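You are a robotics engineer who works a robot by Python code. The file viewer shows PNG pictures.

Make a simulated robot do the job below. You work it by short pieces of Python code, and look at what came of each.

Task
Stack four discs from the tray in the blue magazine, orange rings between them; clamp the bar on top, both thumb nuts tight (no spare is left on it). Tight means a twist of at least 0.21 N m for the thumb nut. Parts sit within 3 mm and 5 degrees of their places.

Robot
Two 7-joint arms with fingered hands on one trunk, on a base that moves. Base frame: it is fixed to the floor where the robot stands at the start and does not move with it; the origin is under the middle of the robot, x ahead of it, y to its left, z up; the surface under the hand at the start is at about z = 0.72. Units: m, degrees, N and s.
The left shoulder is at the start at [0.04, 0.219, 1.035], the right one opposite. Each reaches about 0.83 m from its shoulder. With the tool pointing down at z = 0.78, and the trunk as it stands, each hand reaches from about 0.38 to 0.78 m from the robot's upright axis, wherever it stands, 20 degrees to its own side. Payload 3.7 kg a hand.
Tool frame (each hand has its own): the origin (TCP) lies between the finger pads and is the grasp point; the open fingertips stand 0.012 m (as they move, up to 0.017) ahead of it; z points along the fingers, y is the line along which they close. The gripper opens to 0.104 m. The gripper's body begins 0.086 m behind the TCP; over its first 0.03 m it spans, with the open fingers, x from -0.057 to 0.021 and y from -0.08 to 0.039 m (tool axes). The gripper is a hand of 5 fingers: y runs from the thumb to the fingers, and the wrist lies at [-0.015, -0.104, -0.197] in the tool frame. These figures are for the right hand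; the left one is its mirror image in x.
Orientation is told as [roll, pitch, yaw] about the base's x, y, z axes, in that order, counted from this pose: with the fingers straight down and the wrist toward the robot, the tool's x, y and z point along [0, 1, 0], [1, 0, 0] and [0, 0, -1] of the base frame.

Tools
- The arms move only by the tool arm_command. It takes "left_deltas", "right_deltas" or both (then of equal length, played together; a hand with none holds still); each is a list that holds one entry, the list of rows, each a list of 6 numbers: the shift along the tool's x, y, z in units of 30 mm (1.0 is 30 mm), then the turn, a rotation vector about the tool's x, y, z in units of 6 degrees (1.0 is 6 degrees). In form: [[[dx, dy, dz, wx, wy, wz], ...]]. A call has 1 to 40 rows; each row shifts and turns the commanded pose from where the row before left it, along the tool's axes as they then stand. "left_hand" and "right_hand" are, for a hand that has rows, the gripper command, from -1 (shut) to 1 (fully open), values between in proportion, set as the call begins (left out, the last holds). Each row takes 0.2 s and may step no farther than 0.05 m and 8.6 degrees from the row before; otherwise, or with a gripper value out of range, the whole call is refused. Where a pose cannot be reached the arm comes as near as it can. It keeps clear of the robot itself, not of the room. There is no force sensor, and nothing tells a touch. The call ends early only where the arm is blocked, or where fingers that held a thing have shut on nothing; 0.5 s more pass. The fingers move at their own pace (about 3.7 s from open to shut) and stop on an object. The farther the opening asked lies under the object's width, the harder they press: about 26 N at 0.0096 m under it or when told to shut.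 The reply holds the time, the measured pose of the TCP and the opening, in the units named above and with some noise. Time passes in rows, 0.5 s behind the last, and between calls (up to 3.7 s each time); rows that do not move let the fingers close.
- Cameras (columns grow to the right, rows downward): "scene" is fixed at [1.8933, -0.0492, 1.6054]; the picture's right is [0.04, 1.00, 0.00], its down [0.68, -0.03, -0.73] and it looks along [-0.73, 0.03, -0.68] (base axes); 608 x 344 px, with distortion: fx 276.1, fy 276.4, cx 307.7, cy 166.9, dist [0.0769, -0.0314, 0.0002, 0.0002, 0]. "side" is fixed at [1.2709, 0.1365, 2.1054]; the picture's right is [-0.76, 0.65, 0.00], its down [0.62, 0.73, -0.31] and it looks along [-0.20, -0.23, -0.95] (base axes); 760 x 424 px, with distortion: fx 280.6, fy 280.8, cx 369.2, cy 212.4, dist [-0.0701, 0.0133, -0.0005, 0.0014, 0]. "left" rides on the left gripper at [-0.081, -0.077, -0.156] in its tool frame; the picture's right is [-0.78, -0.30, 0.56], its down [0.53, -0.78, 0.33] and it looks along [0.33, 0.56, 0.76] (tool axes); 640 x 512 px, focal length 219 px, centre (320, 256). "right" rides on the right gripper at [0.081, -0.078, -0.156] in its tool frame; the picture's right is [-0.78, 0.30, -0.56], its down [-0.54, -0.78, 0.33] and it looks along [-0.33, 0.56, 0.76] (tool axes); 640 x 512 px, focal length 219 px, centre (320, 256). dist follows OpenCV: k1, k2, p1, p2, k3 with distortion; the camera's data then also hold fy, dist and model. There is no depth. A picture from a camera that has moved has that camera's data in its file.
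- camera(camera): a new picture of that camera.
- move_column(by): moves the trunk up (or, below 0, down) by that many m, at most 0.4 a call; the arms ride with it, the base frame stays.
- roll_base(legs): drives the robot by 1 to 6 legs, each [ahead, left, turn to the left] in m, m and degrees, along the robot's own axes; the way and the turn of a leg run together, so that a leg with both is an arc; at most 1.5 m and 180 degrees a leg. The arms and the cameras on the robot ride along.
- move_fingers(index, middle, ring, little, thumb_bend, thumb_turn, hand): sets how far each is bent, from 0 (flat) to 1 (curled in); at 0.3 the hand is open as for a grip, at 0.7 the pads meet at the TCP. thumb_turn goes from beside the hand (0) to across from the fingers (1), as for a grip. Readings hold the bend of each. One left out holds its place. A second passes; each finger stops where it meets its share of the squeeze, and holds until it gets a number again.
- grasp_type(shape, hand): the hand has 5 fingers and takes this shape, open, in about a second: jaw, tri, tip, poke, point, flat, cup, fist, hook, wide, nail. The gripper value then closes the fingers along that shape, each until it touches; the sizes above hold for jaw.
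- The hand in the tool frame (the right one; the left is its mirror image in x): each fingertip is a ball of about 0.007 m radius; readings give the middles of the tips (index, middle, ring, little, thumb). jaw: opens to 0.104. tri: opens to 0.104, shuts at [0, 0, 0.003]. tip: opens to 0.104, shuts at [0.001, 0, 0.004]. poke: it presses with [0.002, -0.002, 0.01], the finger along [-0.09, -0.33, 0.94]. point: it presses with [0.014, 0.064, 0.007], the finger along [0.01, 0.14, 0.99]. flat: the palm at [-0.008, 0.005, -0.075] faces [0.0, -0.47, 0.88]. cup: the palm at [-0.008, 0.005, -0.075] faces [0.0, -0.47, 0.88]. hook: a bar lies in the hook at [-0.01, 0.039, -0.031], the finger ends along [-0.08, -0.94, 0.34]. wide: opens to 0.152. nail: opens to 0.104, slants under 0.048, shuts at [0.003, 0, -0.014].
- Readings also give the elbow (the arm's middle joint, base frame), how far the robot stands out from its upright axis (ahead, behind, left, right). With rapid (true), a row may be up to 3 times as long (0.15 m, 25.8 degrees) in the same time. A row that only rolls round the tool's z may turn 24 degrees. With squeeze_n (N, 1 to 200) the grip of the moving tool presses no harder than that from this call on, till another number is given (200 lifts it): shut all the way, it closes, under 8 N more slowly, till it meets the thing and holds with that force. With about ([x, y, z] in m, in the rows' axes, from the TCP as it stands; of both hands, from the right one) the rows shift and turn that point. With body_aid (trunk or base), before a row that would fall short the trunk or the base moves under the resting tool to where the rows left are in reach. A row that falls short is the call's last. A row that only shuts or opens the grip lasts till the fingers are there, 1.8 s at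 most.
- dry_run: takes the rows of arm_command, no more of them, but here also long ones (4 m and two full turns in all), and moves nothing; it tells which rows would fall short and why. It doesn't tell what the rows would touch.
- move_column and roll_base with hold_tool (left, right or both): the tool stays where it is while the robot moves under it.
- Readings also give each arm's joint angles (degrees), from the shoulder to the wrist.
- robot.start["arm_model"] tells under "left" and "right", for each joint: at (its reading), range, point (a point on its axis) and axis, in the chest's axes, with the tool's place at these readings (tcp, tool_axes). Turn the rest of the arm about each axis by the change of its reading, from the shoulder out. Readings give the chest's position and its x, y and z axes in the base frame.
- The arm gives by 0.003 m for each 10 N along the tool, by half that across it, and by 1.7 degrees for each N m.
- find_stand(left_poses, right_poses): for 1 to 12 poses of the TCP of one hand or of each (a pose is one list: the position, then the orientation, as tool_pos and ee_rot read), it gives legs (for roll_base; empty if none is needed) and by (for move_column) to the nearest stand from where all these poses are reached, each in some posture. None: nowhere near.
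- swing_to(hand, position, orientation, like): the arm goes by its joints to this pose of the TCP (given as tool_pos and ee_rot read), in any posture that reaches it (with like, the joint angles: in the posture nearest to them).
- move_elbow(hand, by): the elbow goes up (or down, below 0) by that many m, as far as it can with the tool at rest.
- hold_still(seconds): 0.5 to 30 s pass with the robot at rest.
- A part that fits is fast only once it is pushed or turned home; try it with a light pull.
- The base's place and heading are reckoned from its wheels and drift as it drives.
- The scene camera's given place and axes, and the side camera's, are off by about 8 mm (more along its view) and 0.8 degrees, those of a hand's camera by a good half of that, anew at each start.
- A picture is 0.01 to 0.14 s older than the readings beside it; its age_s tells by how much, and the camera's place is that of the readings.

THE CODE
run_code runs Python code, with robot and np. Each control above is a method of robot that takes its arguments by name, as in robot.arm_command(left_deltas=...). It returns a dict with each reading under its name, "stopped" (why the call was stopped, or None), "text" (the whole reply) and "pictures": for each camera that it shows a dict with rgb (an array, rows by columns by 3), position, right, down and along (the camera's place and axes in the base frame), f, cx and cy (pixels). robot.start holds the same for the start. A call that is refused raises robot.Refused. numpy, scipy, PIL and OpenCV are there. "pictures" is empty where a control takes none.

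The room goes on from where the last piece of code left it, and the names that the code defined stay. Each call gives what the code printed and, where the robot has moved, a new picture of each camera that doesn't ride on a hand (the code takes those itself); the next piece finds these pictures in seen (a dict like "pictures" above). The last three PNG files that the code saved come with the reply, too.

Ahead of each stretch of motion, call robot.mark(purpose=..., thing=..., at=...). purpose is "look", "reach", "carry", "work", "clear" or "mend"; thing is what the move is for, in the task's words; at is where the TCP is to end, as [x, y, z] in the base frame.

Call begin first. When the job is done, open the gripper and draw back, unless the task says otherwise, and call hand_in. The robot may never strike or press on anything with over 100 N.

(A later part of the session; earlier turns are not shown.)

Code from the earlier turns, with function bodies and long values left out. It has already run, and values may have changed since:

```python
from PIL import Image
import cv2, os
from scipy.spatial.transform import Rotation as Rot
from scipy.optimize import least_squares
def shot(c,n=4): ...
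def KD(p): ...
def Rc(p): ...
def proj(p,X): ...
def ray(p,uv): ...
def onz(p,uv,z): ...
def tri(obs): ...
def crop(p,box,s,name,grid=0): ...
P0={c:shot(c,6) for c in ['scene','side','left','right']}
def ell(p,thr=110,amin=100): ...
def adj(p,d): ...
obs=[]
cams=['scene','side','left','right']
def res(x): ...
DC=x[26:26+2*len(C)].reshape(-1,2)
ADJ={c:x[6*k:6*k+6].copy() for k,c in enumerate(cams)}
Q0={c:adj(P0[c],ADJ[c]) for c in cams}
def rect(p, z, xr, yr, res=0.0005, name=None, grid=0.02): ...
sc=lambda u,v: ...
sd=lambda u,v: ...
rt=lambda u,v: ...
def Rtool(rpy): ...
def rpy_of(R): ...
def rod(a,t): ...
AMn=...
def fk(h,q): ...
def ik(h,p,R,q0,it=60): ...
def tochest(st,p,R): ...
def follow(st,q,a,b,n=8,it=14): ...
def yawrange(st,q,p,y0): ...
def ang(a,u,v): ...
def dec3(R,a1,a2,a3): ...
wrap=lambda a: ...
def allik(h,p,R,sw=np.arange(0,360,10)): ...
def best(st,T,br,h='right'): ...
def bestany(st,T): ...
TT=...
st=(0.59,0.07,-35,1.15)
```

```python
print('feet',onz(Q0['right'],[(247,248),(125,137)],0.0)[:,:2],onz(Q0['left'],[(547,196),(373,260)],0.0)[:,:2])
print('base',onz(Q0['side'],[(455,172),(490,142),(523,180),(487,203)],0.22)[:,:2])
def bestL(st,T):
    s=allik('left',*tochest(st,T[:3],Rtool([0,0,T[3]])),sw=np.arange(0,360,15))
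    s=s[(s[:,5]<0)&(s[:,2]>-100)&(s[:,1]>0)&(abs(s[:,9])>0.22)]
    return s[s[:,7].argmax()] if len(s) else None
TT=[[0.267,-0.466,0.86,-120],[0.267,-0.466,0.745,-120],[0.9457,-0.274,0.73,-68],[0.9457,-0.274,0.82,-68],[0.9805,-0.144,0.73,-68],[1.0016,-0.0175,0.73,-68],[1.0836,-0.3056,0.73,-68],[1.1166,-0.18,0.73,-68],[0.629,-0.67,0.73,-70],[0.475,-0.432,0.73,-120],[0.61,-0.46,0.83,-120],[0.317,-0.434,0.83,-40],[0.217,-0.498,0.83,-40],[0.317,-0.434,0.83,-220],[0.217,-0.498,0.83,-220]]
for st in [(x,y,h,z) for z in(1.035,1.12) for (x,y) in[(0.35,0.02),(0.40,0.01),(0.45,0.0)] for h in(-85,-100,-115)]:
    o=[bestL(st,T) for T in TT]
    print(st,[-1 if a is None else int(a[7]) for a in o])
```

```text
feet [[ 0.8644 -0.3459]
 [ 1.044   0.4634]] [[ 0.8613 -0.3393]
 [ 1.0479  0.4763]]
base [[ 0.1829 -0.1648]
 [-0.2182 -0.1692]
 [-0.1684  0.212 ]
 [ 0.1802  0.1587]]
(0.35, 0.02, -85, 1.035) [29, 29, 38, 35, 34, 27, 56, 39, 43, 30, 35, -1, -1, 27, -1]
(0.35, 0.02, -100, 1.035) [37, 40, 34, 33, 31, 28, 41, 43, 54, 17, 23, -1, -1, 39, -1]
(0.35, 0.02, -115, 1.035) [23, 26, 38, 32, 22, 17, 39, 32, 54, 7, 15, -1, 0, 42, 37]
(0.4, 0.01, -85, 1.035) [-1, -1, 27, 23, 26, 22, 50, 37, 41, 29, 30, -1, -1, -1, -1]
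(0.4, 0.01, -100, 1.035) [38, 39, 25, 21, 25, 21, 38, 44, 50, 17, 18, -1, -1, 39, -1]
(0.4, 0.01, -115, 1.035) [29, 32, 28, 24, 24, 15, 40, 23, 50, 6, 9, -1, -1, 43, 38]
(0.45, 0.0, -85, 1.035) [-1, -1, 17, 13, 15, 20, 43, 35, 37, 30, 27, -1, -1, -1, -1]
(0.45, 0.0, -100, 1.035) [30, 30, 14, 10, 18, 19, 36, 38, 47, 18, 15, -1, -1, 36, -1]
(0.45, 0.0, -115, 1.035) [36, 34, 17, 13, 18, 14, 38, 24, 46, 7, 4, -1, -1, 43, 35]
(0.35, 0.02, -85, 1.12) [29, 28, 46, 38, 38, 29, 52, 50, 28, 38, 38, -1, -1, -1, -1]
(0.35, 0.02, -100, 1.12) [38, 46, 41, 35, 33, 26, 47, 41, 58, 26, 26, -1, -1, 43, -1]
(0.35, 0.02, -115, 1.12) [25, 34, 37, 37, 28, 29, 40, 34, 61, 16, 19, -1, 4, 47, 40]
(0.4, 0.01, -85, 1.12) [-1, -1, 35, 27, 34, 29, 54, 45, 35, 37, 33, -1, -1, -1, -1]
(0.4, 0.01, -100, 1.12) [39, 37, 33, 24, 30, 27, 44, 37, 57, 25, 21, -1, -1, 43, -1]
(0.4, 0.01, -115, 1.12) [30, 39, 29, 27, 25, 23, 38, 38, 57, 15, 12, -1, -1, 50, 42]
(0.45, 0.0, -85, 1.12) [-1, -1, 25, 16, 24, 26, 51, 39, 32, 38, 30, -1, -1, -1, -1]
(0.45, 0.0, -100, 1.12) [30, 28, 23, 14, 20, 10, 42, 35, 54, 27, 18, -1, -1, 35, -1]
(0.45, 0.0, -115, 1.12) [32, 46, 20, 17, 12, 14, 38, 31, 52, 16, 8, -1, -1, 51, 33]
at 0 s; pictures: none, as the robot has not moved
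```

```python
def show(r,h='left'):
    print('t',r['time'],'stop',r['stopped'],'pos',r[h+'_tool_pos'],'rot',r[h+'_ee_rot'],'w',r[h+'_gripper_width'],'q',r[h+'_joint angles'],'el',r[h+'_elbow'])
robot.mark(purpose='reach',thing='disc',at=[0.595,-0.53,1.17])
r=robot.move_column(by=0.085); show(r)
r=robot.roll_base(legs=[[0.239,0.320,-100]]); print(r['text'])
P1={c:shot(c,4) for c in ['left','right']}
Image.fromarray(np.hstack([P1['left']['rgb'],P1['right']['rgb']])).save('c.png')
```

```text
t 1.6 stop None pos [0.5015, 0.3361, 1.1687] rot [0.0, 0.1, 0.1] w 0.1037 q [110.3, 59.5, -69.7, 92.0, 81.8, -96.0, 30.6] el [0.2011, 0.4827, 1.1883]
time: 6.3
left_tool_pos: [0.5967, -0.5237, 1.1693]
left_ee_rot: [0.0, 0.1, -98.9]
left_gripper_width: 0.1037
left_shape: jaw
left_bend: [0.3, 0.3, 0.3, 0.3, 0.3, 0.97]
left_fingertips: [[-0.0056, 0.058, 0.0037], [0.0107, 0.0592, 0.0034], [0.0283, 0.0599, 0.0002], [0.0428, 0.0569, -0.0189], [0.0003, -0.0593, 0.0019]]
left_joint angles: [110.3, 59.5, -69.7, 92.0, 81.8, -96.1, 30.6]
left_elbow: [0.788, -0.2537, 1.1846]
right_tool_pos: [-0.0506, -0.2153, 1.1439]
right_ee_rot: [0.0, -0.1, -98.9]
right_gripper_width: 0.1036
right_shape: jaw
right_bend: [0.3, 0.3, 0.3, 0.3, 0.3, 0.97]
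right_fingertips: [[0.0053, 0.058, 0.003], [-0.0115, 0.0589, 0.0036], [-0.0274, 0.0592, 0.0001], [-0.0428, 0.0572, -0.0197], [0.0002, -0.0586, 0.0018]]
right_joint angles: [20.5, 93.3, 33.6, 127.4, -76.8, 101.5, -139.8]
right_elbow: [-0.194, 0.0662, 1.153]
trunk travel left (down, up): [-0.356, 0.115]
robot x, y, heading: [0.3448, 0.0224, -99.1]
stands out: [0.576, 0.371, 0.554, 0.604]
chest position: [0.3409, 0.0236, 1.1179]
chest axes: [[-0.1561, -0.9877, -0.0005], [0.9877, -0.1561, 0.0005], [-0.0006, -0.0004, 1.0]]
cut short: leg 1
at 6 s; pictures: scene, side, c.png
```

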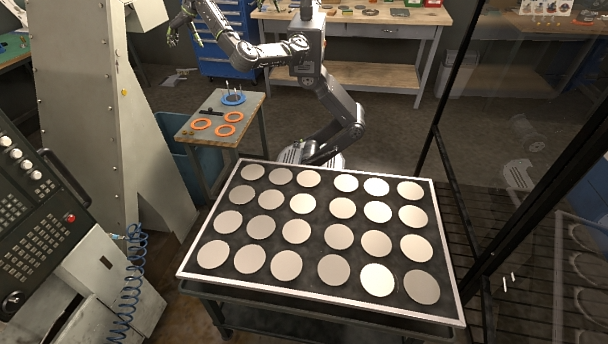

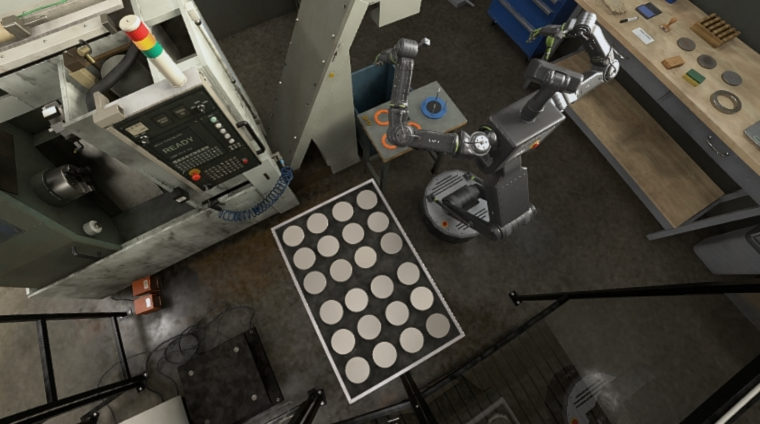

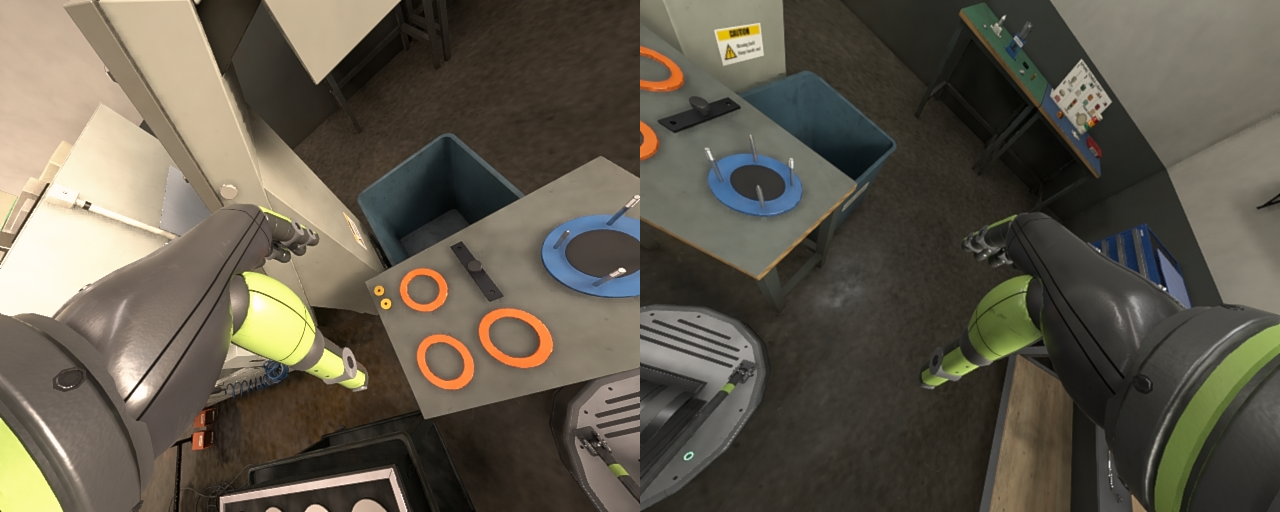

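```python
print(r['stopped'], r.get('cut short'))
S1={c:shot(c,4) for c in ['scene','side']}
a=crop(P0['scene'],(160,70,280,160),5,'x.png'); b=crop(S1['scene'],(160,70,280,160),5,'x.png'); os.remove('x.png')
Image.fromarray(np.hstack([np.array(a),np.array(b)])).save('c.png')
crop(P1['left'],(360,150,640,420),4,'a.png',20)
crop(P1['right'],(0,80,200,240),6,'b.png',20)
```

```text
None leg 1
at 6 s; pictures: c.png, a.png, b.png
```

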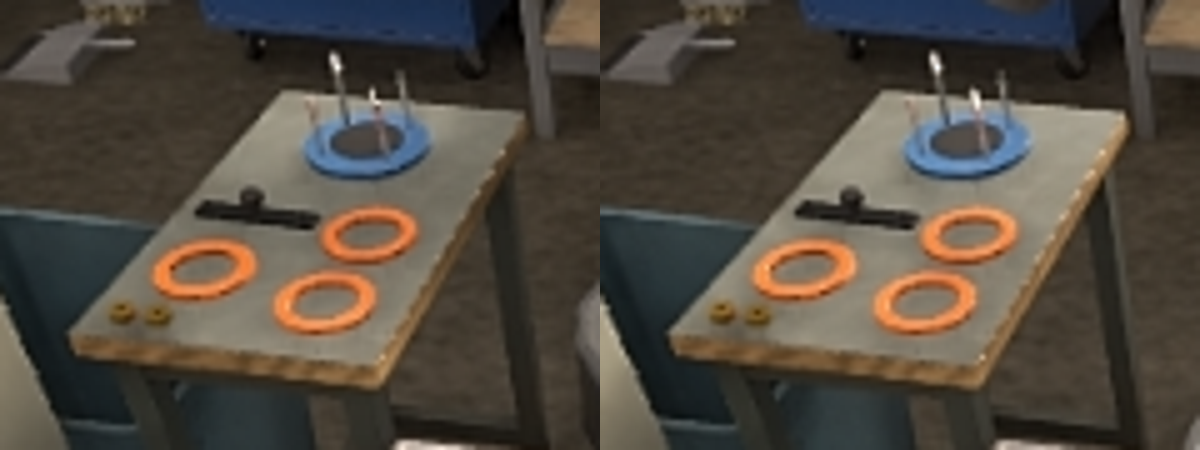

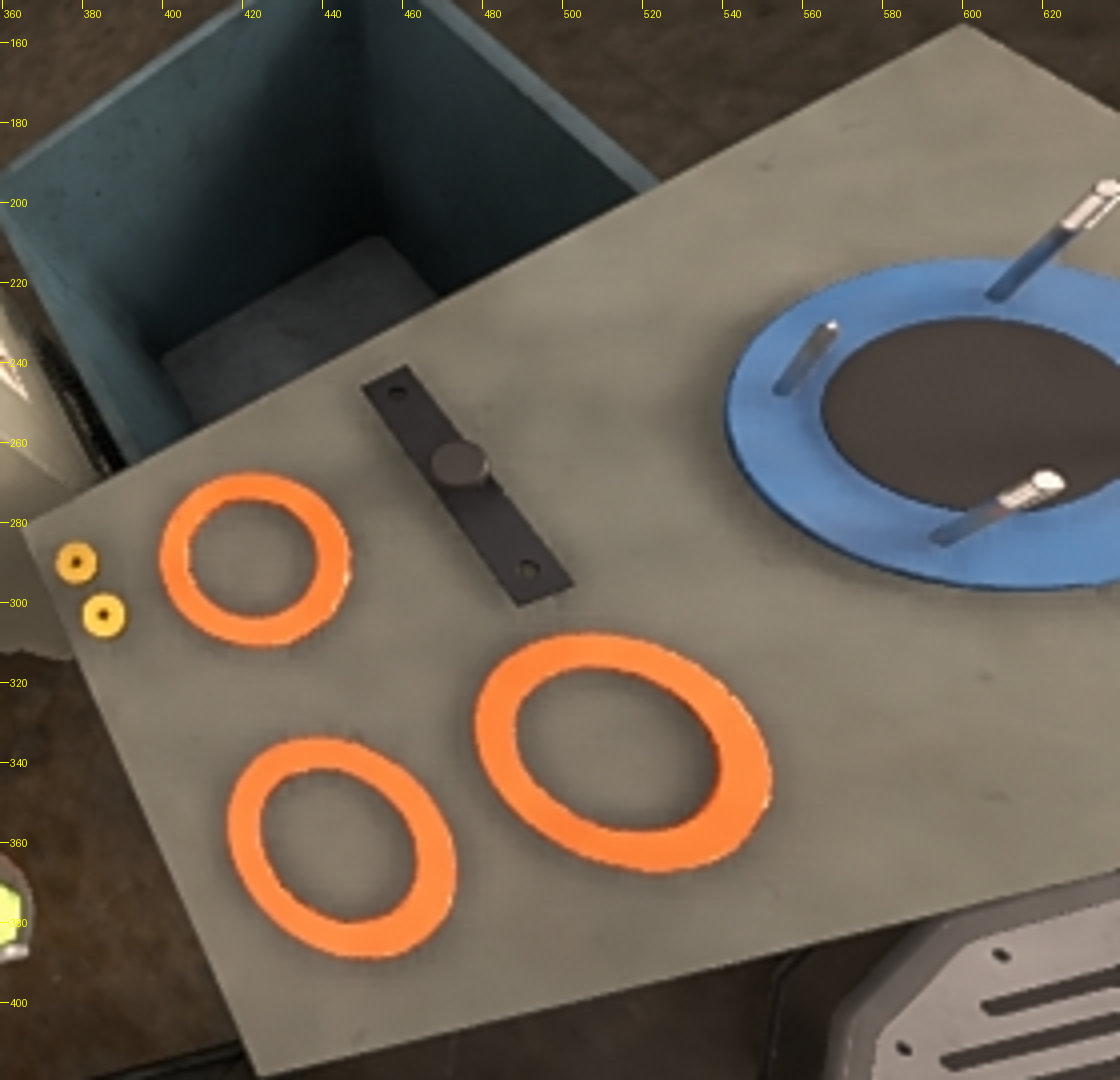

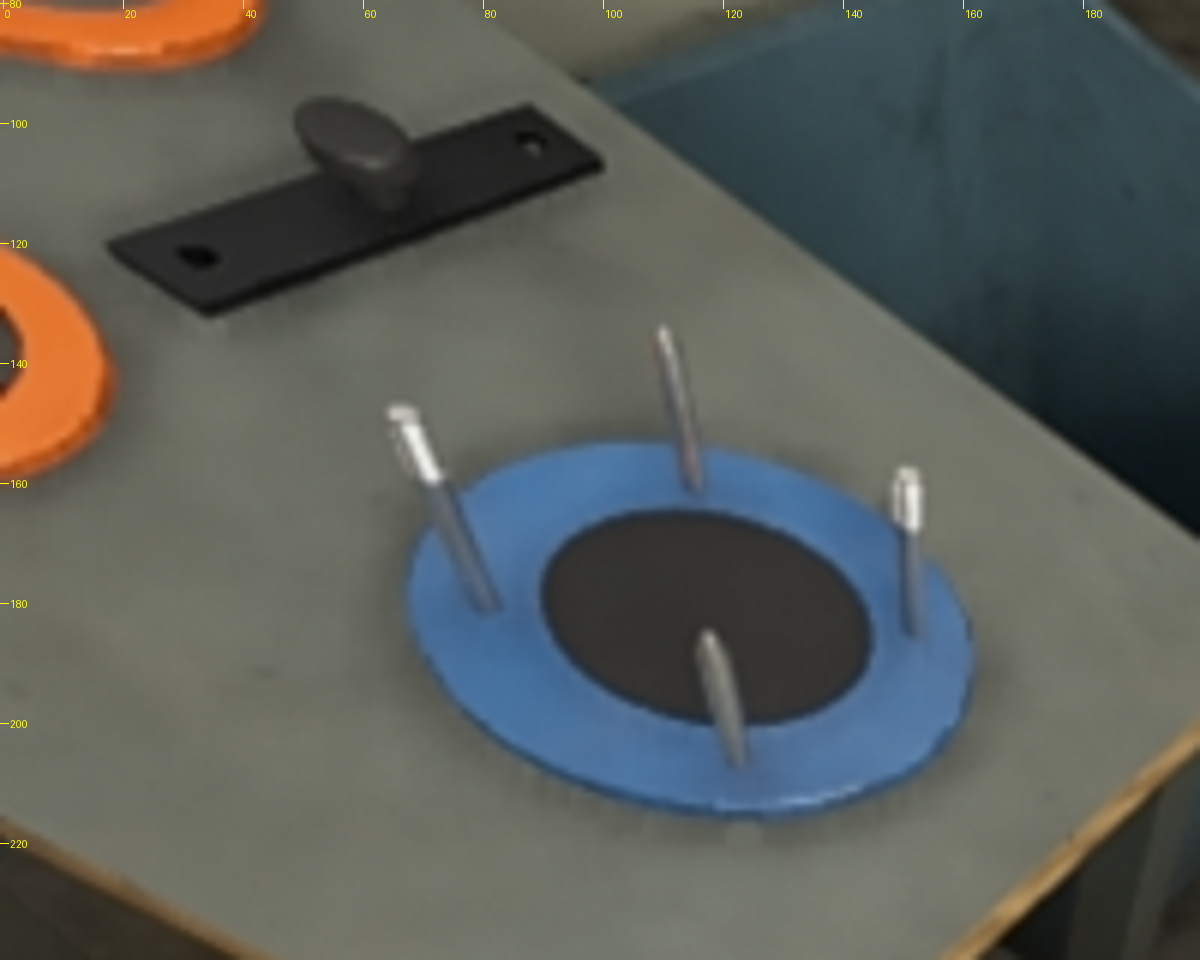

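```python
for i in range(3):
    rr=robot.camera(camera='left'); p=rr['pictures']['left']; print(list(rr.keys())[:6],rr.get('time'),rr.get('left_tool_pos'),rr.get('left_ee_rot'),p['position'],p['along'])
print(rr['text'])
L=lambda u,v:(P1['left'],(360+u/4-.5,150+v/4-.5)); Rr=lambda u,v:(P1['right'],(u/6-.5,80+v/6-.5))
for n,o in dict(At=[L(1047,481),Rr(402,412)],Ab=[L(942,539),Rr(487,607)],Bt=[L(1108,187),Rr(906,473)],Bb=[L(996,295),Rr(914,633)],Dt=[L(832,325),Rr(663,330)],Db=[L(783,390),Rr(694,488)],h1=[L(528,570),Rr(198,257)],h2=[L(398,393),Rr(530,143)],kn=[L(460,463),Rr(348,132)]).items():
    print(n,tri(o),tri([(adj(o[0][0],ADJ['left']),o[0][1]),(adj(o[1][0],ADJ['right']),o[1][1])]))
d=robot.dry_run(left_deltas=[[[0,0,1,0,0,0]]]); print(d['text'])
```

```text
['stopped', 'text', 'taken', 'pictures'] None None None [ 0.5274 -0.4344  1.3248] [ 0.2422 -0.6001 -0.7623]
['stopped', 'text', 'taken', 'pictures'] None None None [ 0.5274 -0.4344  1.3248] [ 0.2422 -0.6001 -0.7623]
['stopped', 'text', 'taken', 'pictures'] None None None [ 0.5274 -0.4344  1.3248] [ 0.2422 -0.6001 -0.7623]
taken
At (array([ 0.3088, -0.4239,  0.8373]), [array([2.3, 5. ]), array([ 5. , -1.6])]) (array([ 0.3138, -0.4301,  0.8275]), [array([0.1, 0.3]), array([ 0.4, -0.1])])
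Ab (array([ 0.3089, -0.4237,  0.7448]), [array([2.1, 4.7]), array([ 4.7, -1.7])]) (array([ 0.3137, -0.4297,  0.7335]), [array([0.2, 0.4]), array([ 0.4, -0.1])])
Bt (array([ 0.2127, -0.4879,  0.839 ]), [array([2.1, 6. ]), array([ 4.3, -2.3])]) (array([ 0.2158, -0.495 ,  0.8278]), [array([0.2, 0.7]), array([ 0.5, -0.3])])
Bb (array([ 0.2121, -0.4881,  0.7462]), [array([2. , 5.3]), array([ 4.1, -2.2])]) (array([ 0.2151, -0.4949,  0.7337]), [array([0.2, 0.6]), array([ 0.5, -0.2])])
Dt (array([ 0.2924, -0.5049,  0.8219]), [array([1.7, 4.9]), array([ 4.5, -1.9])]) (array([ 0.2968, -0.5118,  0.8122]), [array([0.1, 0.4]), array([ 0.4, -0.1])])
Db (array([ 0.2926, -0.5044,  0.7444]), [array([1.8, 4.9]), array([ 4.5, -2. ])]) (array([ 0.2969, -0.5112,  0.7336]), [array([0.2, 0.7]), array([ 0.6, -0.3])])
h1 (array([ 0.431 , -0.5032,  0.7372]), [array([1.3, 4. ]), array([ 5.4, -1.3])]) (array([ 0.4366, -0.5095,  0.7291]), [array([0.1, 0.5]), array([ 0.6, -0.1])])
h2 (array([ 0.4056, -0.6176,  0.7371]), [array([1.2, 4.3]), array([ 4.8, -1.9])]) (array([ 0.4104, -0.6244,  0.7294]), [array([0.2, 0.7]), array([ 0.8, -0.3])])
kn (array([ 0.4181, -0.5594,  0.7642]), [array([1.3, 4.3]), array([ 5.2, -1.6])]) (array([ 0.4233, -0.566 ,  0.7567]), [array([0.2, 0.6]), array([ 0.8, -0.2])])
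every row is in reach
left fingertips at the last pose, as now bent (base frame): [[0.583, -0.579, 1.137], [0.599, -0.582, 1.136], [0.616, -0.586, 1.14], [0.631, -0.585, 1.159], [0.607, -0.464, 1.138]]
at 6 s; pictures: scene, side
```

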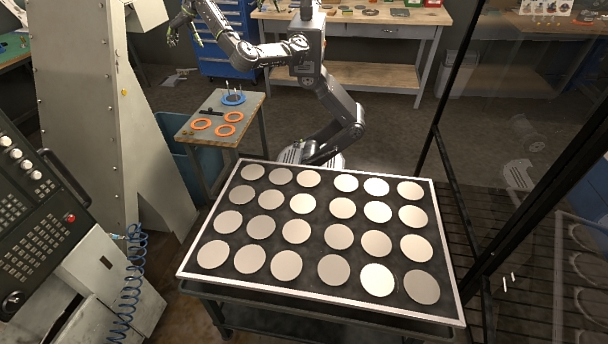

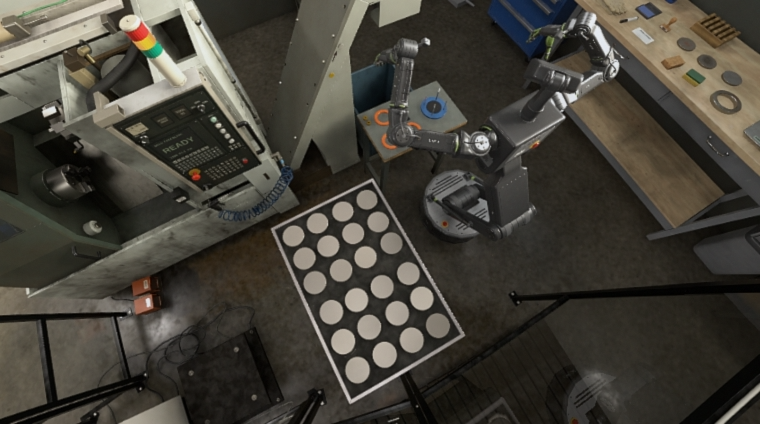

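```python
# camera mount in the tool frame (from the given data)
MR={}; MP={'left':np.array([-0.081,-0.077,-0.156]),'right':np.array([0.081,-0.078,-0.156])}
for h in MP:
    ms=[Rtool(rr_[h+'_ee_rot']).T@Rc(pp[h]).T for rr_,pp in[(robot.start,P0),(r,P1)]]
    MR[h]=Rot.from_matrix(ms).mean().as_matrix()
def tool_of(p,h='left'):
    R=Rc(p).T@MR[h].T; return p['position']-R@MP[h],R
def now(h='left'): return tool_of(robot.camera(camera=h)['pictures'][h],h)
LOG=[]
def rows_from(p,R,poses):
    rows=[]
    for pp,RR in poses:
        rows.append([float(v) for v in np.r_[R.T@(pp-p)/0.03,np.degrees(Rot.from_matrix(R.T@RR).as_rotvec())/6]]); p,R=pp,RR
    return rows
def plan(p,R,wps,step=0.04,astep=7.0,rad=0.04,ease=True,yaw0=None):
    # wps: [x,y,z,yaw] or [x,y,z,yaw,tilt about tool x,tilt about tool y]
    yv=R[:,1]; y0=np.degrees(np.arctan2(yv[1],yv[0])); ref=wps[0][3] if yaw0 is None else yaw0; y0=ref+wrap(y0-ref)
    t0=np.degrees(Rot.from_matrix(Rtool([0,0,y0]).T@R).as_rotvec())
    W=[np.r_[p,y0,t0[:2]]]+[np.r_[w,0,0][:6] if len(w)==4 else np.array(w,float) for w in wps]
    pts=[W[0]]
    for i in range(1,len(W)-1):
        la=np.linalg.norm((W[i]-W[i-1])[:3]); lb=np.linalg.norm((W[i+1]-W[i])[:3])
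        a=W[i]+(W[i-1]-W[i])*min(.5,rad/max(la,1e-6)); b=W[i]+(W[i+1]-W[i])*min(.5,rad/max(lb,1e-6))
        pts+=[(1-t)**2*a+2*t*(1-t)*W[i]+t*t*b for t in np.linspace(0,1,9)]
    pts=np.array(pts+[W[-1]]); d=np.diff(pts,axis=0)
    s=np.r_[0,np.cumsum(np.maximum(np.linalg.norm(d[:,:3],axis=1)/step,np.linalg.norm(d[:,3:],axis=1)/astep)+1e-9)]
    n=max(1,int(np.ceil(s[-1])))
    while True:
        w=np.array([min(1,(k+1)/3.,(n-k)/3.) for k in range(n)]) if ease else np.ones(n)
        if w.sum()>=s[-1]: break
        n+=1
    ss=np.cumsum(w)/w.sum()*s[-1]; X=np.array([np.interp(ss,s,pts[:,k]) for k in range(6)]).T
    return [(x[:3],Rtool([0,0,x[3]])@Rot.from_rotvec(np.radians([x[4],x[5],0])).as_matrix()) for x in X]
def after(r,h='left',quiet=False):
    global last
    last=r; pc=robot.camera(camera=h)['pictures'][h]; p,R=tool_of(pc,h)
    LOG.append((h,np.array(r[h+'_tool_pos']),np.array(r[h+'_ee_rot']),{k:v for k,v in pc.items() if k!='rgb'}))
    if not quiet:
        show(r,h); print('  cam-derived',p,rpy_of(R).round(2),'bend',r[h+'_bend']); print('  tips',r[h+'_fingertips'])
    for k in r:
        if k not in robot.start: print('  !!',k,r[k])
    return r
def go(wps,grip=None,h='left',dry=False,sq=None,quiet=False,**kw):
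    p,R=now(h); rows=rows_from(p,R,plan(p,R,wps,**kw)); a={h+'_deltas':[rows]}
    if dry: print(len(rows),robot.dry_run(**a)['text']); return
    if grip is not None: a[h+'_hand']=float(grip)
    if sq is not None: a['squeeze_n']=sq
    return after(robot.arm_command(**a),h,quiet)
gw=lambda w:2*w/0.152-1
gj=lambda w:2*w/0.104-1
W=[[0.943,-0.27,0.82,-68]]
go(W,dry=True)
robot.mark(purpose='reach',thing='disc',at=[0.943,-0.27,0.82])
after(robot.grasp_type(shape='wide',hand='left'))
go(W,grip=gw(0.128))
V={}; V['s1L']=P1['left']; V['d1a']=shot('left')
crop(V['d1a'],(0,0,640,512),2,'a.png',20)
```

```text
16 every row is in reach
left fingertips at the last pose, as now bent (base frame): [[0.961, -0.325, 0.818], [0.977, -0.32, 0.817], [0.993, -0.314, 0.821], [1.006, -0.306, 0.84], [0.923, -0.214, 0.819]]
t 7.2 stop None pos [0.5971, -0.5238, 1.1691] rot [0.0, 0.1, -98.9] w 0.1508 q [110.3, 59.5, -69.7, 92.0, 81.8, -96.1, 30.6] el [0.788, -0.2537, 1.1846]
  cam-derived [ 0.5958 -0.5231  1.1686] [ -0.01   0.05 -98.99] bend [0.14, 0.17, 0.15, 0.02, 0.0, 1.0]
  tips [[-0.0056, 0.0817, -0.0136], [0.0105, 0.0804, -0.0116], [0.0279, 0.0806, -0.0147], [0.0449, 0.0749, -0.0354], [-0.0011, -0.0822, -0.0136]]
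t 11.5 stop None pos [0.9436, -0.2718, 0.8195] rot [-0.1, -0.2, -68.1] w 0.1271 q [95.6, 130.9, -110.4, 106.4, 74.1, -38.9, 12.4] el [0.8316, 0.1014, 1.0941]
  cam-derived [ 0.9425 -0.2708  0.819 ] [ -0.04  -0.3  -68.06] bend [0.23, 0.24, 0.22, 0.15, 0.0, 1.0]
  tips [[-0.0054, 0.072, -0.0049], [0.0113, 0.0709, -0.0037], [0.0282, 0.0721, -0.0064], [0.0431, 0.0685, -0.0272], [-0.0002, -0.0711, -0.0048]]
  !! left joints allow a turn about the tool's z of [170.0, -160.0]
at 12 s; pictures: scene, side, a.png
```

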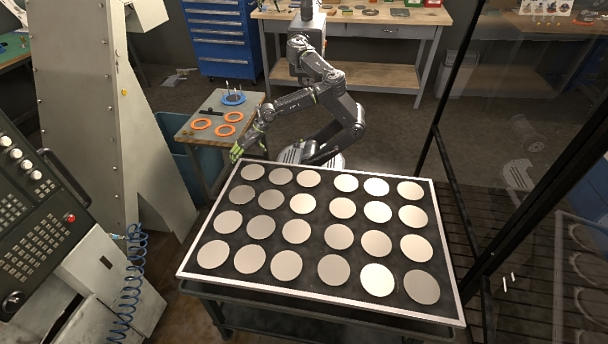

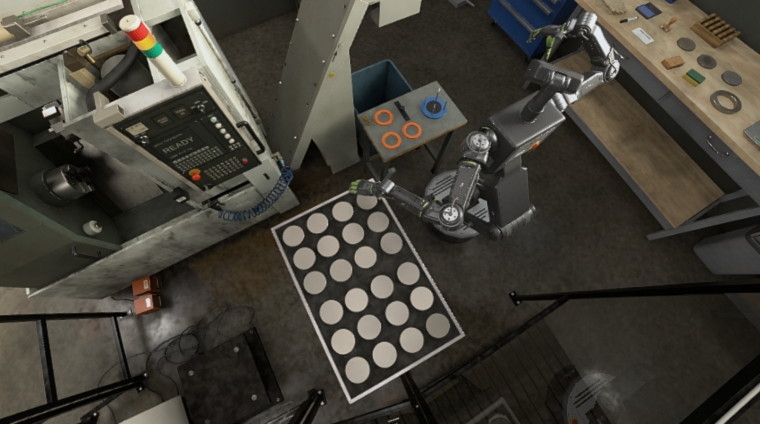

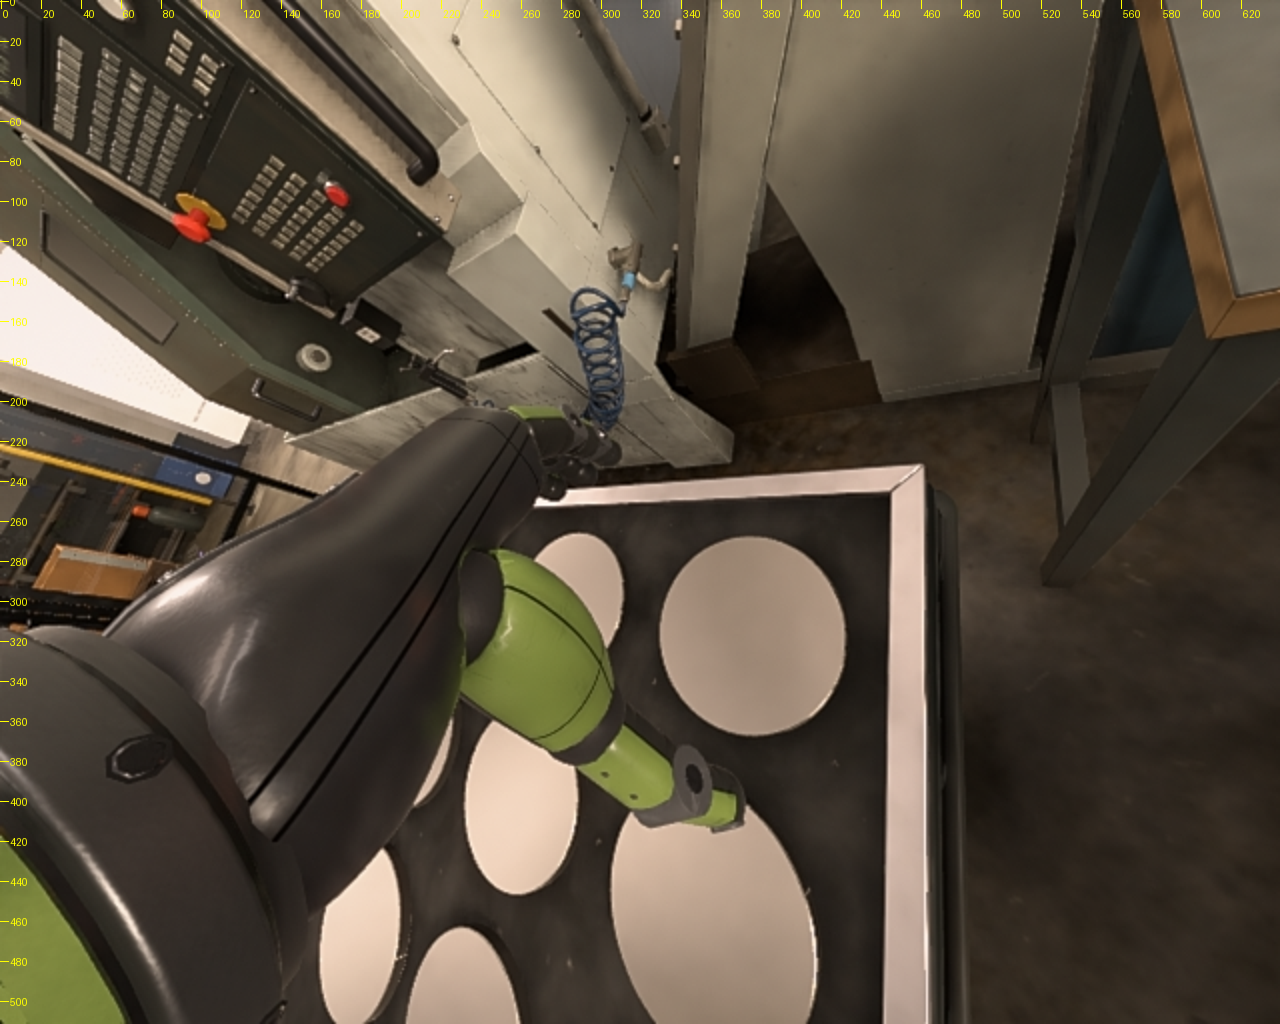

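```python
def gam(p,g=0.5,k=1): return (np.clip(k*(p['rgb']/255.)**g,0,1)*255).astype(np.uint8)
V['d1a']=shot('left',10)
crop(gam(V['d1a'],0.8,2.5),(150,255,330,512),5,'a.png',10)
crop(gam(V['d1a'],0.6,1.2),(240,190,330,260),10,'b.png',10)
crop(gam(P0['scene'],0.8,2.5),(310,245,450,315),8,'c.png',10)
from scipy.ndimage import map_coordinates,gaussian_filter
def edge_circle(p,c,r,z,chan,sign=-1,n=90,w=0.006,minstep=25,angs=None):
    # subpixel edge points round a circle; sign -1: falls outward
    out=[];aa=[]
    for a in (np.linspace(0,2*np.pi,n,endpoint=False) if angs is None else np.radians(angs)):
        rs=np.linspace(r-w,r+w,61); uv=proj(p,np.c_[c[0]+rs*np.cos(a),c[1]+rs*np.sin(a),np.full(61,z)])
        if uv.min()<1 or uv[:,0].max()>chan.shape[1]-2 or uv[:,1].max()>chan.shape[0]-2: continue
        v=map_coordinates(chan,[uv[:,1],uv[:,0]],order=1); lo,hi=v[:6].mean(),v[-6:].mean()
        if sign*(hi-lo)<minstep: continue
        m=(lo+hi)/2; k=np.where((v[:-1]-m)*(v[1:]-m)<=0)[0]
        if len(k)!=1: continue
        k=k[0]; t=(m-v[k])/(v[k+1]-v[k]); out.append(uv[k]+t*(uv[k+1]-uv[k]))
    return np.array(out).reshape(-1,2)
def fitc(p,uv,z,r=None):
    X=onz(p,uv,z)[:,:2]; c0=X.mean(0)
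    A=np.c_[2*X,np.ones(len(X))]; s_=np.linalg.lstsq(A,(X**2).sum(1),rcond=None)[0]; x0=np.r_[s_[:2],np.sqrt(s_[2]+s_[:2]@s_[:2])]
    f=least_squares(lambda x:np.linalg.norm(X-x[:2],axis=1)-(x[2] if r is None else r),x0,loss='cauchy',f_scale=0.0004,x_scale=0.01)
    return f.x,abs(f.fun)<0.0008
gray=lambda p:p['rgb'].astype(float).mean(2)
orange=lambda p:p['rgb'][...,0].astype(float)-p['rgb'][...,2]
q=adj(V['d1a'],ADJ['left'])
for c in [(0.9457,-0.274),(0.9805,-0.144),(1.1166,-0.18),(1.278,-0.074),(1.1458,-0.047)]:
    uv=edge_circle(q,c,0.055,0.7234,gray(q),w=0.012); f,ok=fitc(q,uv,0.7234); print(c,f,ok.sum(),len(uv))
print(tri([(q,(612,146.5)),(adj(P1['left'],ADJ['left']),(423.8,418.7))]))
```

```text
(0.9457, -0.274) [ 0.9408 -0.2678  0.0542] 86 90
(0.9805, -0.144) [ 0.9736 -0.1364  0.0544] 44 55
(1.1166, -0.18) [ 1.1102 -0.1718  0.0549] 58 61
(1.278, -0.074) [ 1.2716 -0.0641  0.055 ] 38 50
(1.1458, -0.047) [ 1.1379 -0.0375  0.0553] 31 33
(array([ 0.7184, -0.3872,  0.7197]), [array([2.5, 0.6]), array([-0.8, -0.4])])
at 12 s; pictures: a.png, b.png, c.png
```

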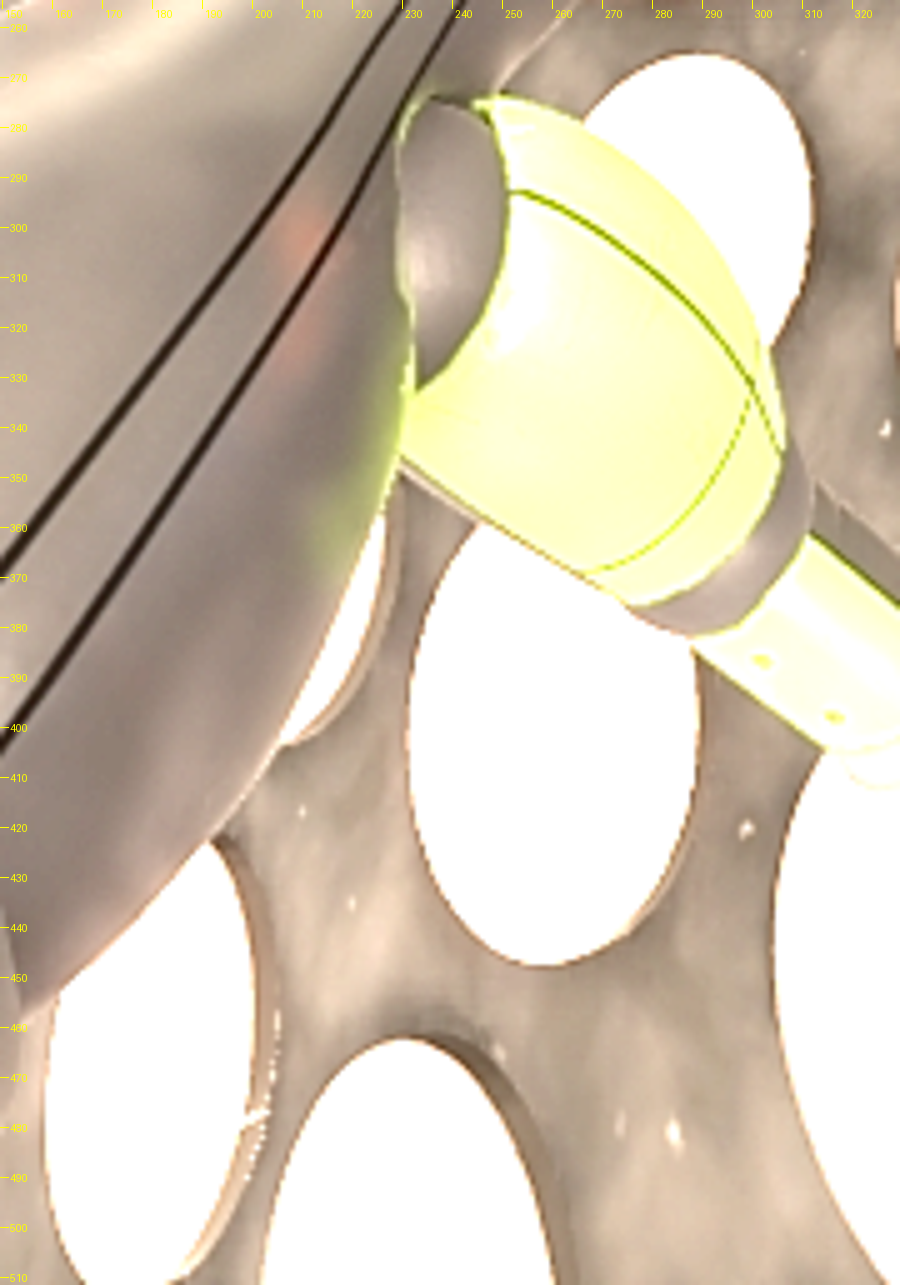

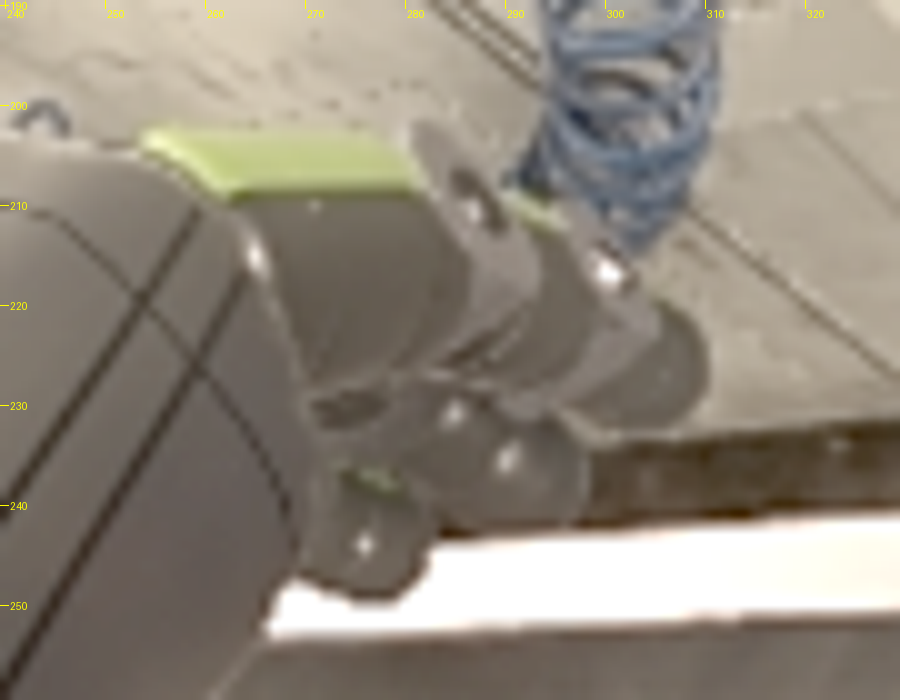

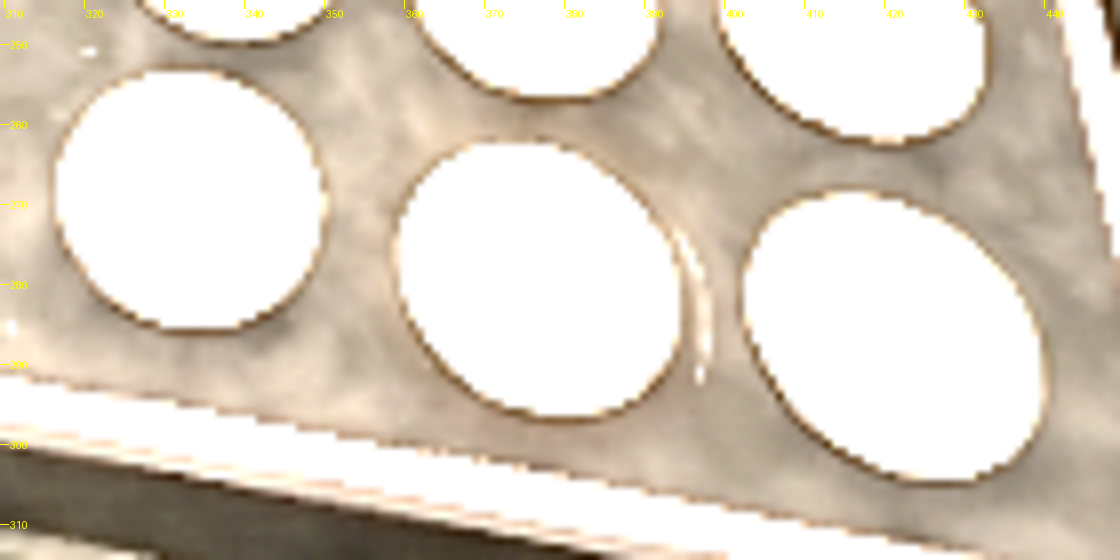

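```python
def fproj(p,X):
    Y=(np.atleast_2d(X)-p['position'])@np.array([p['right'],p['down'],p['along']]).T; a=Y[:,0]/Y[:,2]; b=Y[:,1]/Y[:,2]
    if 'dist' in p:
        D=p['dist']; r2=a*a+b*b; f=1+D[0]*r2+D[1]*r2*r2; a,b=a*f+2*D[2]*a*b+D[3]*(r2+2*a*a),b*f+D[2]*(r2+2*b*b)+2*D[3]*a*b
    return np.c_[p['f']*a+p['cx'],p.get('fy',p['f'])*b+p['cy']]
def cres(p,uv,c,z,r):
    W=onz(p,uv,z); v=W[:,:2]-c; n=np.linalg.norm(v,axis=1); u=v/n[:,None]; zz=np.full(len(v),z)
    a=fproj(p,np.c_[c+u*r,zz]); t=fproj(p,np.c_[c+u*r+1e-4*np.c_[-u[:,1],u[:,0]],zz])-a; t/=np.linalg.norm(t,axis=1)[:,None]
    return (uv-a)[:,0]*t[:,1]-(uv-a)[:,1]*t[:,0]
def drift(p,d):
    q=dict(p); R=rod(np.array([0,0,1.]),d[2]); c=np.array([.35,0,0]); q['position']=R@(p['position']-c)+c+[d[0],d[1],0]
    for k in['right','down','along']: q[k]=R@p[k]
    return q
def toolcam(h): return dict(position=MP[h].copy(),right=MR[h][:,0],down=MR[h][:,1],along=MR[h][:,2],f=219.1,cx=320.,cy=256.)
VIEWS={'0'+c:(c,P0[c],True) for c in cams}
VIEWS.update({'1L':('left',P1['left'],False),'1R':('right',P1['right'],False),'d1a':('left',V['d1a'],False),'TL':('left',toolcam('left'),None),'TR':('right',toolcam('right'),None)})
PAR={'m'+c:ADJ[c].copy() for c in cams}; PAR['drift']=np.array([-.004,.004,.005]); PAR['pp']=np.array([-.5,-.5])*1e-3
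PRI={'m'+c:(np.zeros(6),np.r_[.006,.006,.01,np.radians([.6]*3)]*(1 if c[0]=='s' else .7)) for c in cams}; PRI['pp']=(np.array([-.25,-.25])*1e-3,np.array([.25,.25])*1e-3)
def view(n,PA=None):
    PA=PA or PAR; c,p,old=VIEWS[n]; q=adj(p,PA['m'+c]+PA.get('v'+n,0)); q['cx']=p['cx']+PA['pp'][0]*1e3; q['cy']=p['cy']+PA['pp'][1]*1e3
    return drift(q,PA['drift']) if old else q
def cal(p,c='left'):
    q=adj(p,PAR['m'+c]); q['cx']=p['cx']+PAR['pp'][0]*1e3; q['cy']=p['cy']+PAR['pp'][1]*1e3
    return drift(q,PAR['drift']) if c[0]=='s' else q
OBS=[]  # (view, keys, fn)
def addview(n,c,p): VIEWS[n]=(c,p,False); PAR['v'+n]=np.zeros(6); PRI['v'+n]=(np.zeros(6),np.r_[[.0003]*3,np.radians([.05]*3)])
for n in ['0left','0right','1L','1R','d1a']: PAR['v'+n]=np.zeros(6); PRI['v'+n]=(np.zeros(6),np.r_[[.0003]*3,np.radians([.05]*3)])
def addcirc(n,key,zr,uv,ri=1,sig=1.0): OBS.append((n,[key,zr],lambda q,P_,uv=uv:cres(q,uv,P_[key][:2],P_[zr][0],P_[zr][ri])/sig))
def addpt(n,key,uv,sig=.5): OBS.append((n,[key],lambda q,P_:(fproj(q,P_[key])[0]-uv)/sig))
def addfix(n,X,uv,sig=.7): OBS.append((n,[],lambda q,P_:(fproj(q,X)[0]-uv)/sig))
def solve(it=4):
    keys=list(PAR); off=dict(zip(keys,np.cumsum([0]+[len(PAR[k]) for k in keys]))); N=sum(len(v) for v in PAR.values())
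    for _ in range(it):
        H=np.eye(N)*1e-2; g=np.zeros(N); rms={}
        for n in VIEWS:
            ob=[o for o in OBS if o[0]==n]
            if not ob: continue
            vk=[k for k in['m'+VIEWS[n][0],'v'+n,'pp']+(['drift'] if VIEWS[n][2] else []) if k in PAR]
            q=view(n); qs_=[]
            for k in vk:
                for i in range(len(PAR[k])):
                    P2=dict(PAR); P2[k]=PAR[k].copy(); P2[k][i]+=1e-6; qs_.append((off[k]+i,view(n,P2)))
            for _,ks,fn in ob:
                r0=fn(q,PAR); idx=[i for i,_ in qs_]; J=[(fn(q2,PAR)-r0)/1e-6 for _,q2 in qs_]
                for k in ks:
                    for i in range(len(PAR[k])):
                        P2=dict(PAR); P2[k]=PAR[k].copy(); P2[k][i]+=1e-6; idx.append(off[k]+i); J.append((fn(q,P2)-r0)/1e-6)
                J=np.array(J).T; w=1/(1+(r0/2)**2); H[np.ix_(idx,idx)]+=J.T@(J*w[:,None]); g[idx]+=J.T@(r0*w); rms.setdefault(n,[]).append(r0)
        for k,(m,s_) in PRI.items():
            i=np.arange(len(m))+off[k]; H[i,i]+=1/s_**2; g[i]+=(PAR[k]-m)/s_**2
        dx=-np.linalg.solve(H,g)
        for k in keys: PAR[k]=PAR[k]+dx[off[k]:off[k]+len(PAR[k])]
    sd=np.sqrt(np.diag(np.linalg.inv(H))); global SD; SD={k:sd[off[k]:off[k]+len(PAR[k])] for k in keys}
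    print({n:round(float(np.sqrt(np.mean(np.concatenate(v)**2))),2) for n,v in rms.items()})
    for c in['left','right']: print(c,PAR['m'+c][:3]*1e3,np.degrees(PAR['m'+c][3:]),'sd',(SD['m'+c][:3]*1e3).round(2),np.degrees(SD['m'+c][3:]).round(2))
PAR['dzr']=np.array([.7234,.0546])
for i,c in enumerate(DC): PAR['D%d'%i]=c+[-.006,.008]
for c,i,uv in obs: addcirc('0'+c,'D%d'%i,'dzr',uv[::2],sig=1.2)
for n in ['d1a','1L']:
    q=view(n)
    for i in range(24):
        if (q['along']@(np.r_[PAR['D%d'%i],.72]-q['position']))<0.08: continue
        uv=edge_circle(q,PAR['D%d'%i],0.055,0.7234,gray(q),w=0.009,minstep=60)
        if len(uv)<25: continue
        f,ok=fitc(q,uv,0.7234)
        if ok.sum()>22 and abs(f[2]-.055)<.002: addcirc(n,'D%d'%i,'dzr',uv[ok][::2],sig=.8); print(n,i,f,ok.sum())
tips0=np.array(robot.start['left_fingertips']); tipsw=np.array(last['left_fingertips'])
print(proj(view('TL'),tipsw),proj(view('TL'),tips0),proj(view('TR'),np.array(robot.start['right_fingertips'])))
crop(gam(P1['left'],0.6,1.2),(250,200,340,270),10,'b.png',10)
crop(gam(P1['right'],0.6,1.5),(300,205,390,275),10,'c.png',10)
q=view('d1a'); X=onz(q,[(200.2,460)],0.7234)[0]; d=ray(q,[(204.3,460)])[0]
for t in(0.006,0.008,0.010,0.012): print(t,proj(q,X-[0,0,t]))
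```

```text
d1a 13 [ 1.2699 -0.0639  0.0549] 44
d1a 15 [ 1.1367 -0.0371  0.0553] 39
d1a 19 [ 1.1091 -0.1709  0.0545] 60
d1a 21 [ 0.973  -0.1358  0.0543] 44
d1a 22 [ 1.0781 -0.2956  0.0549] 43
d1a 23 [ 0.9402 -0.2672  0.0541] 88
[[300.3513 225.5846]
 [288.8267 236.7755]
 [274.5951 244.3977]
 [248.6223 248.1043]
 [354.6068 395.3517]] [[309.8988 239.6016]
 [296.7976 247.9346]
 [281.5991 255.9879]
 [257.4547 260.269 ]
 [351.3579 373.8827]] [[324.9568 243.5708]
 [337.2867 252.0627]
 [350.7479 258.8148]
 [374.6964 262.0131]
 [286.2882 368.3307]]
0.006 [[204.1809 458.4119]]
0.008 [[205.4827 457.8926]]
0.01 [[206.7723 457.3781]]
0.012 [[208.0497 456.8685]]
at 12 s; pictures: b.png, c.png
```

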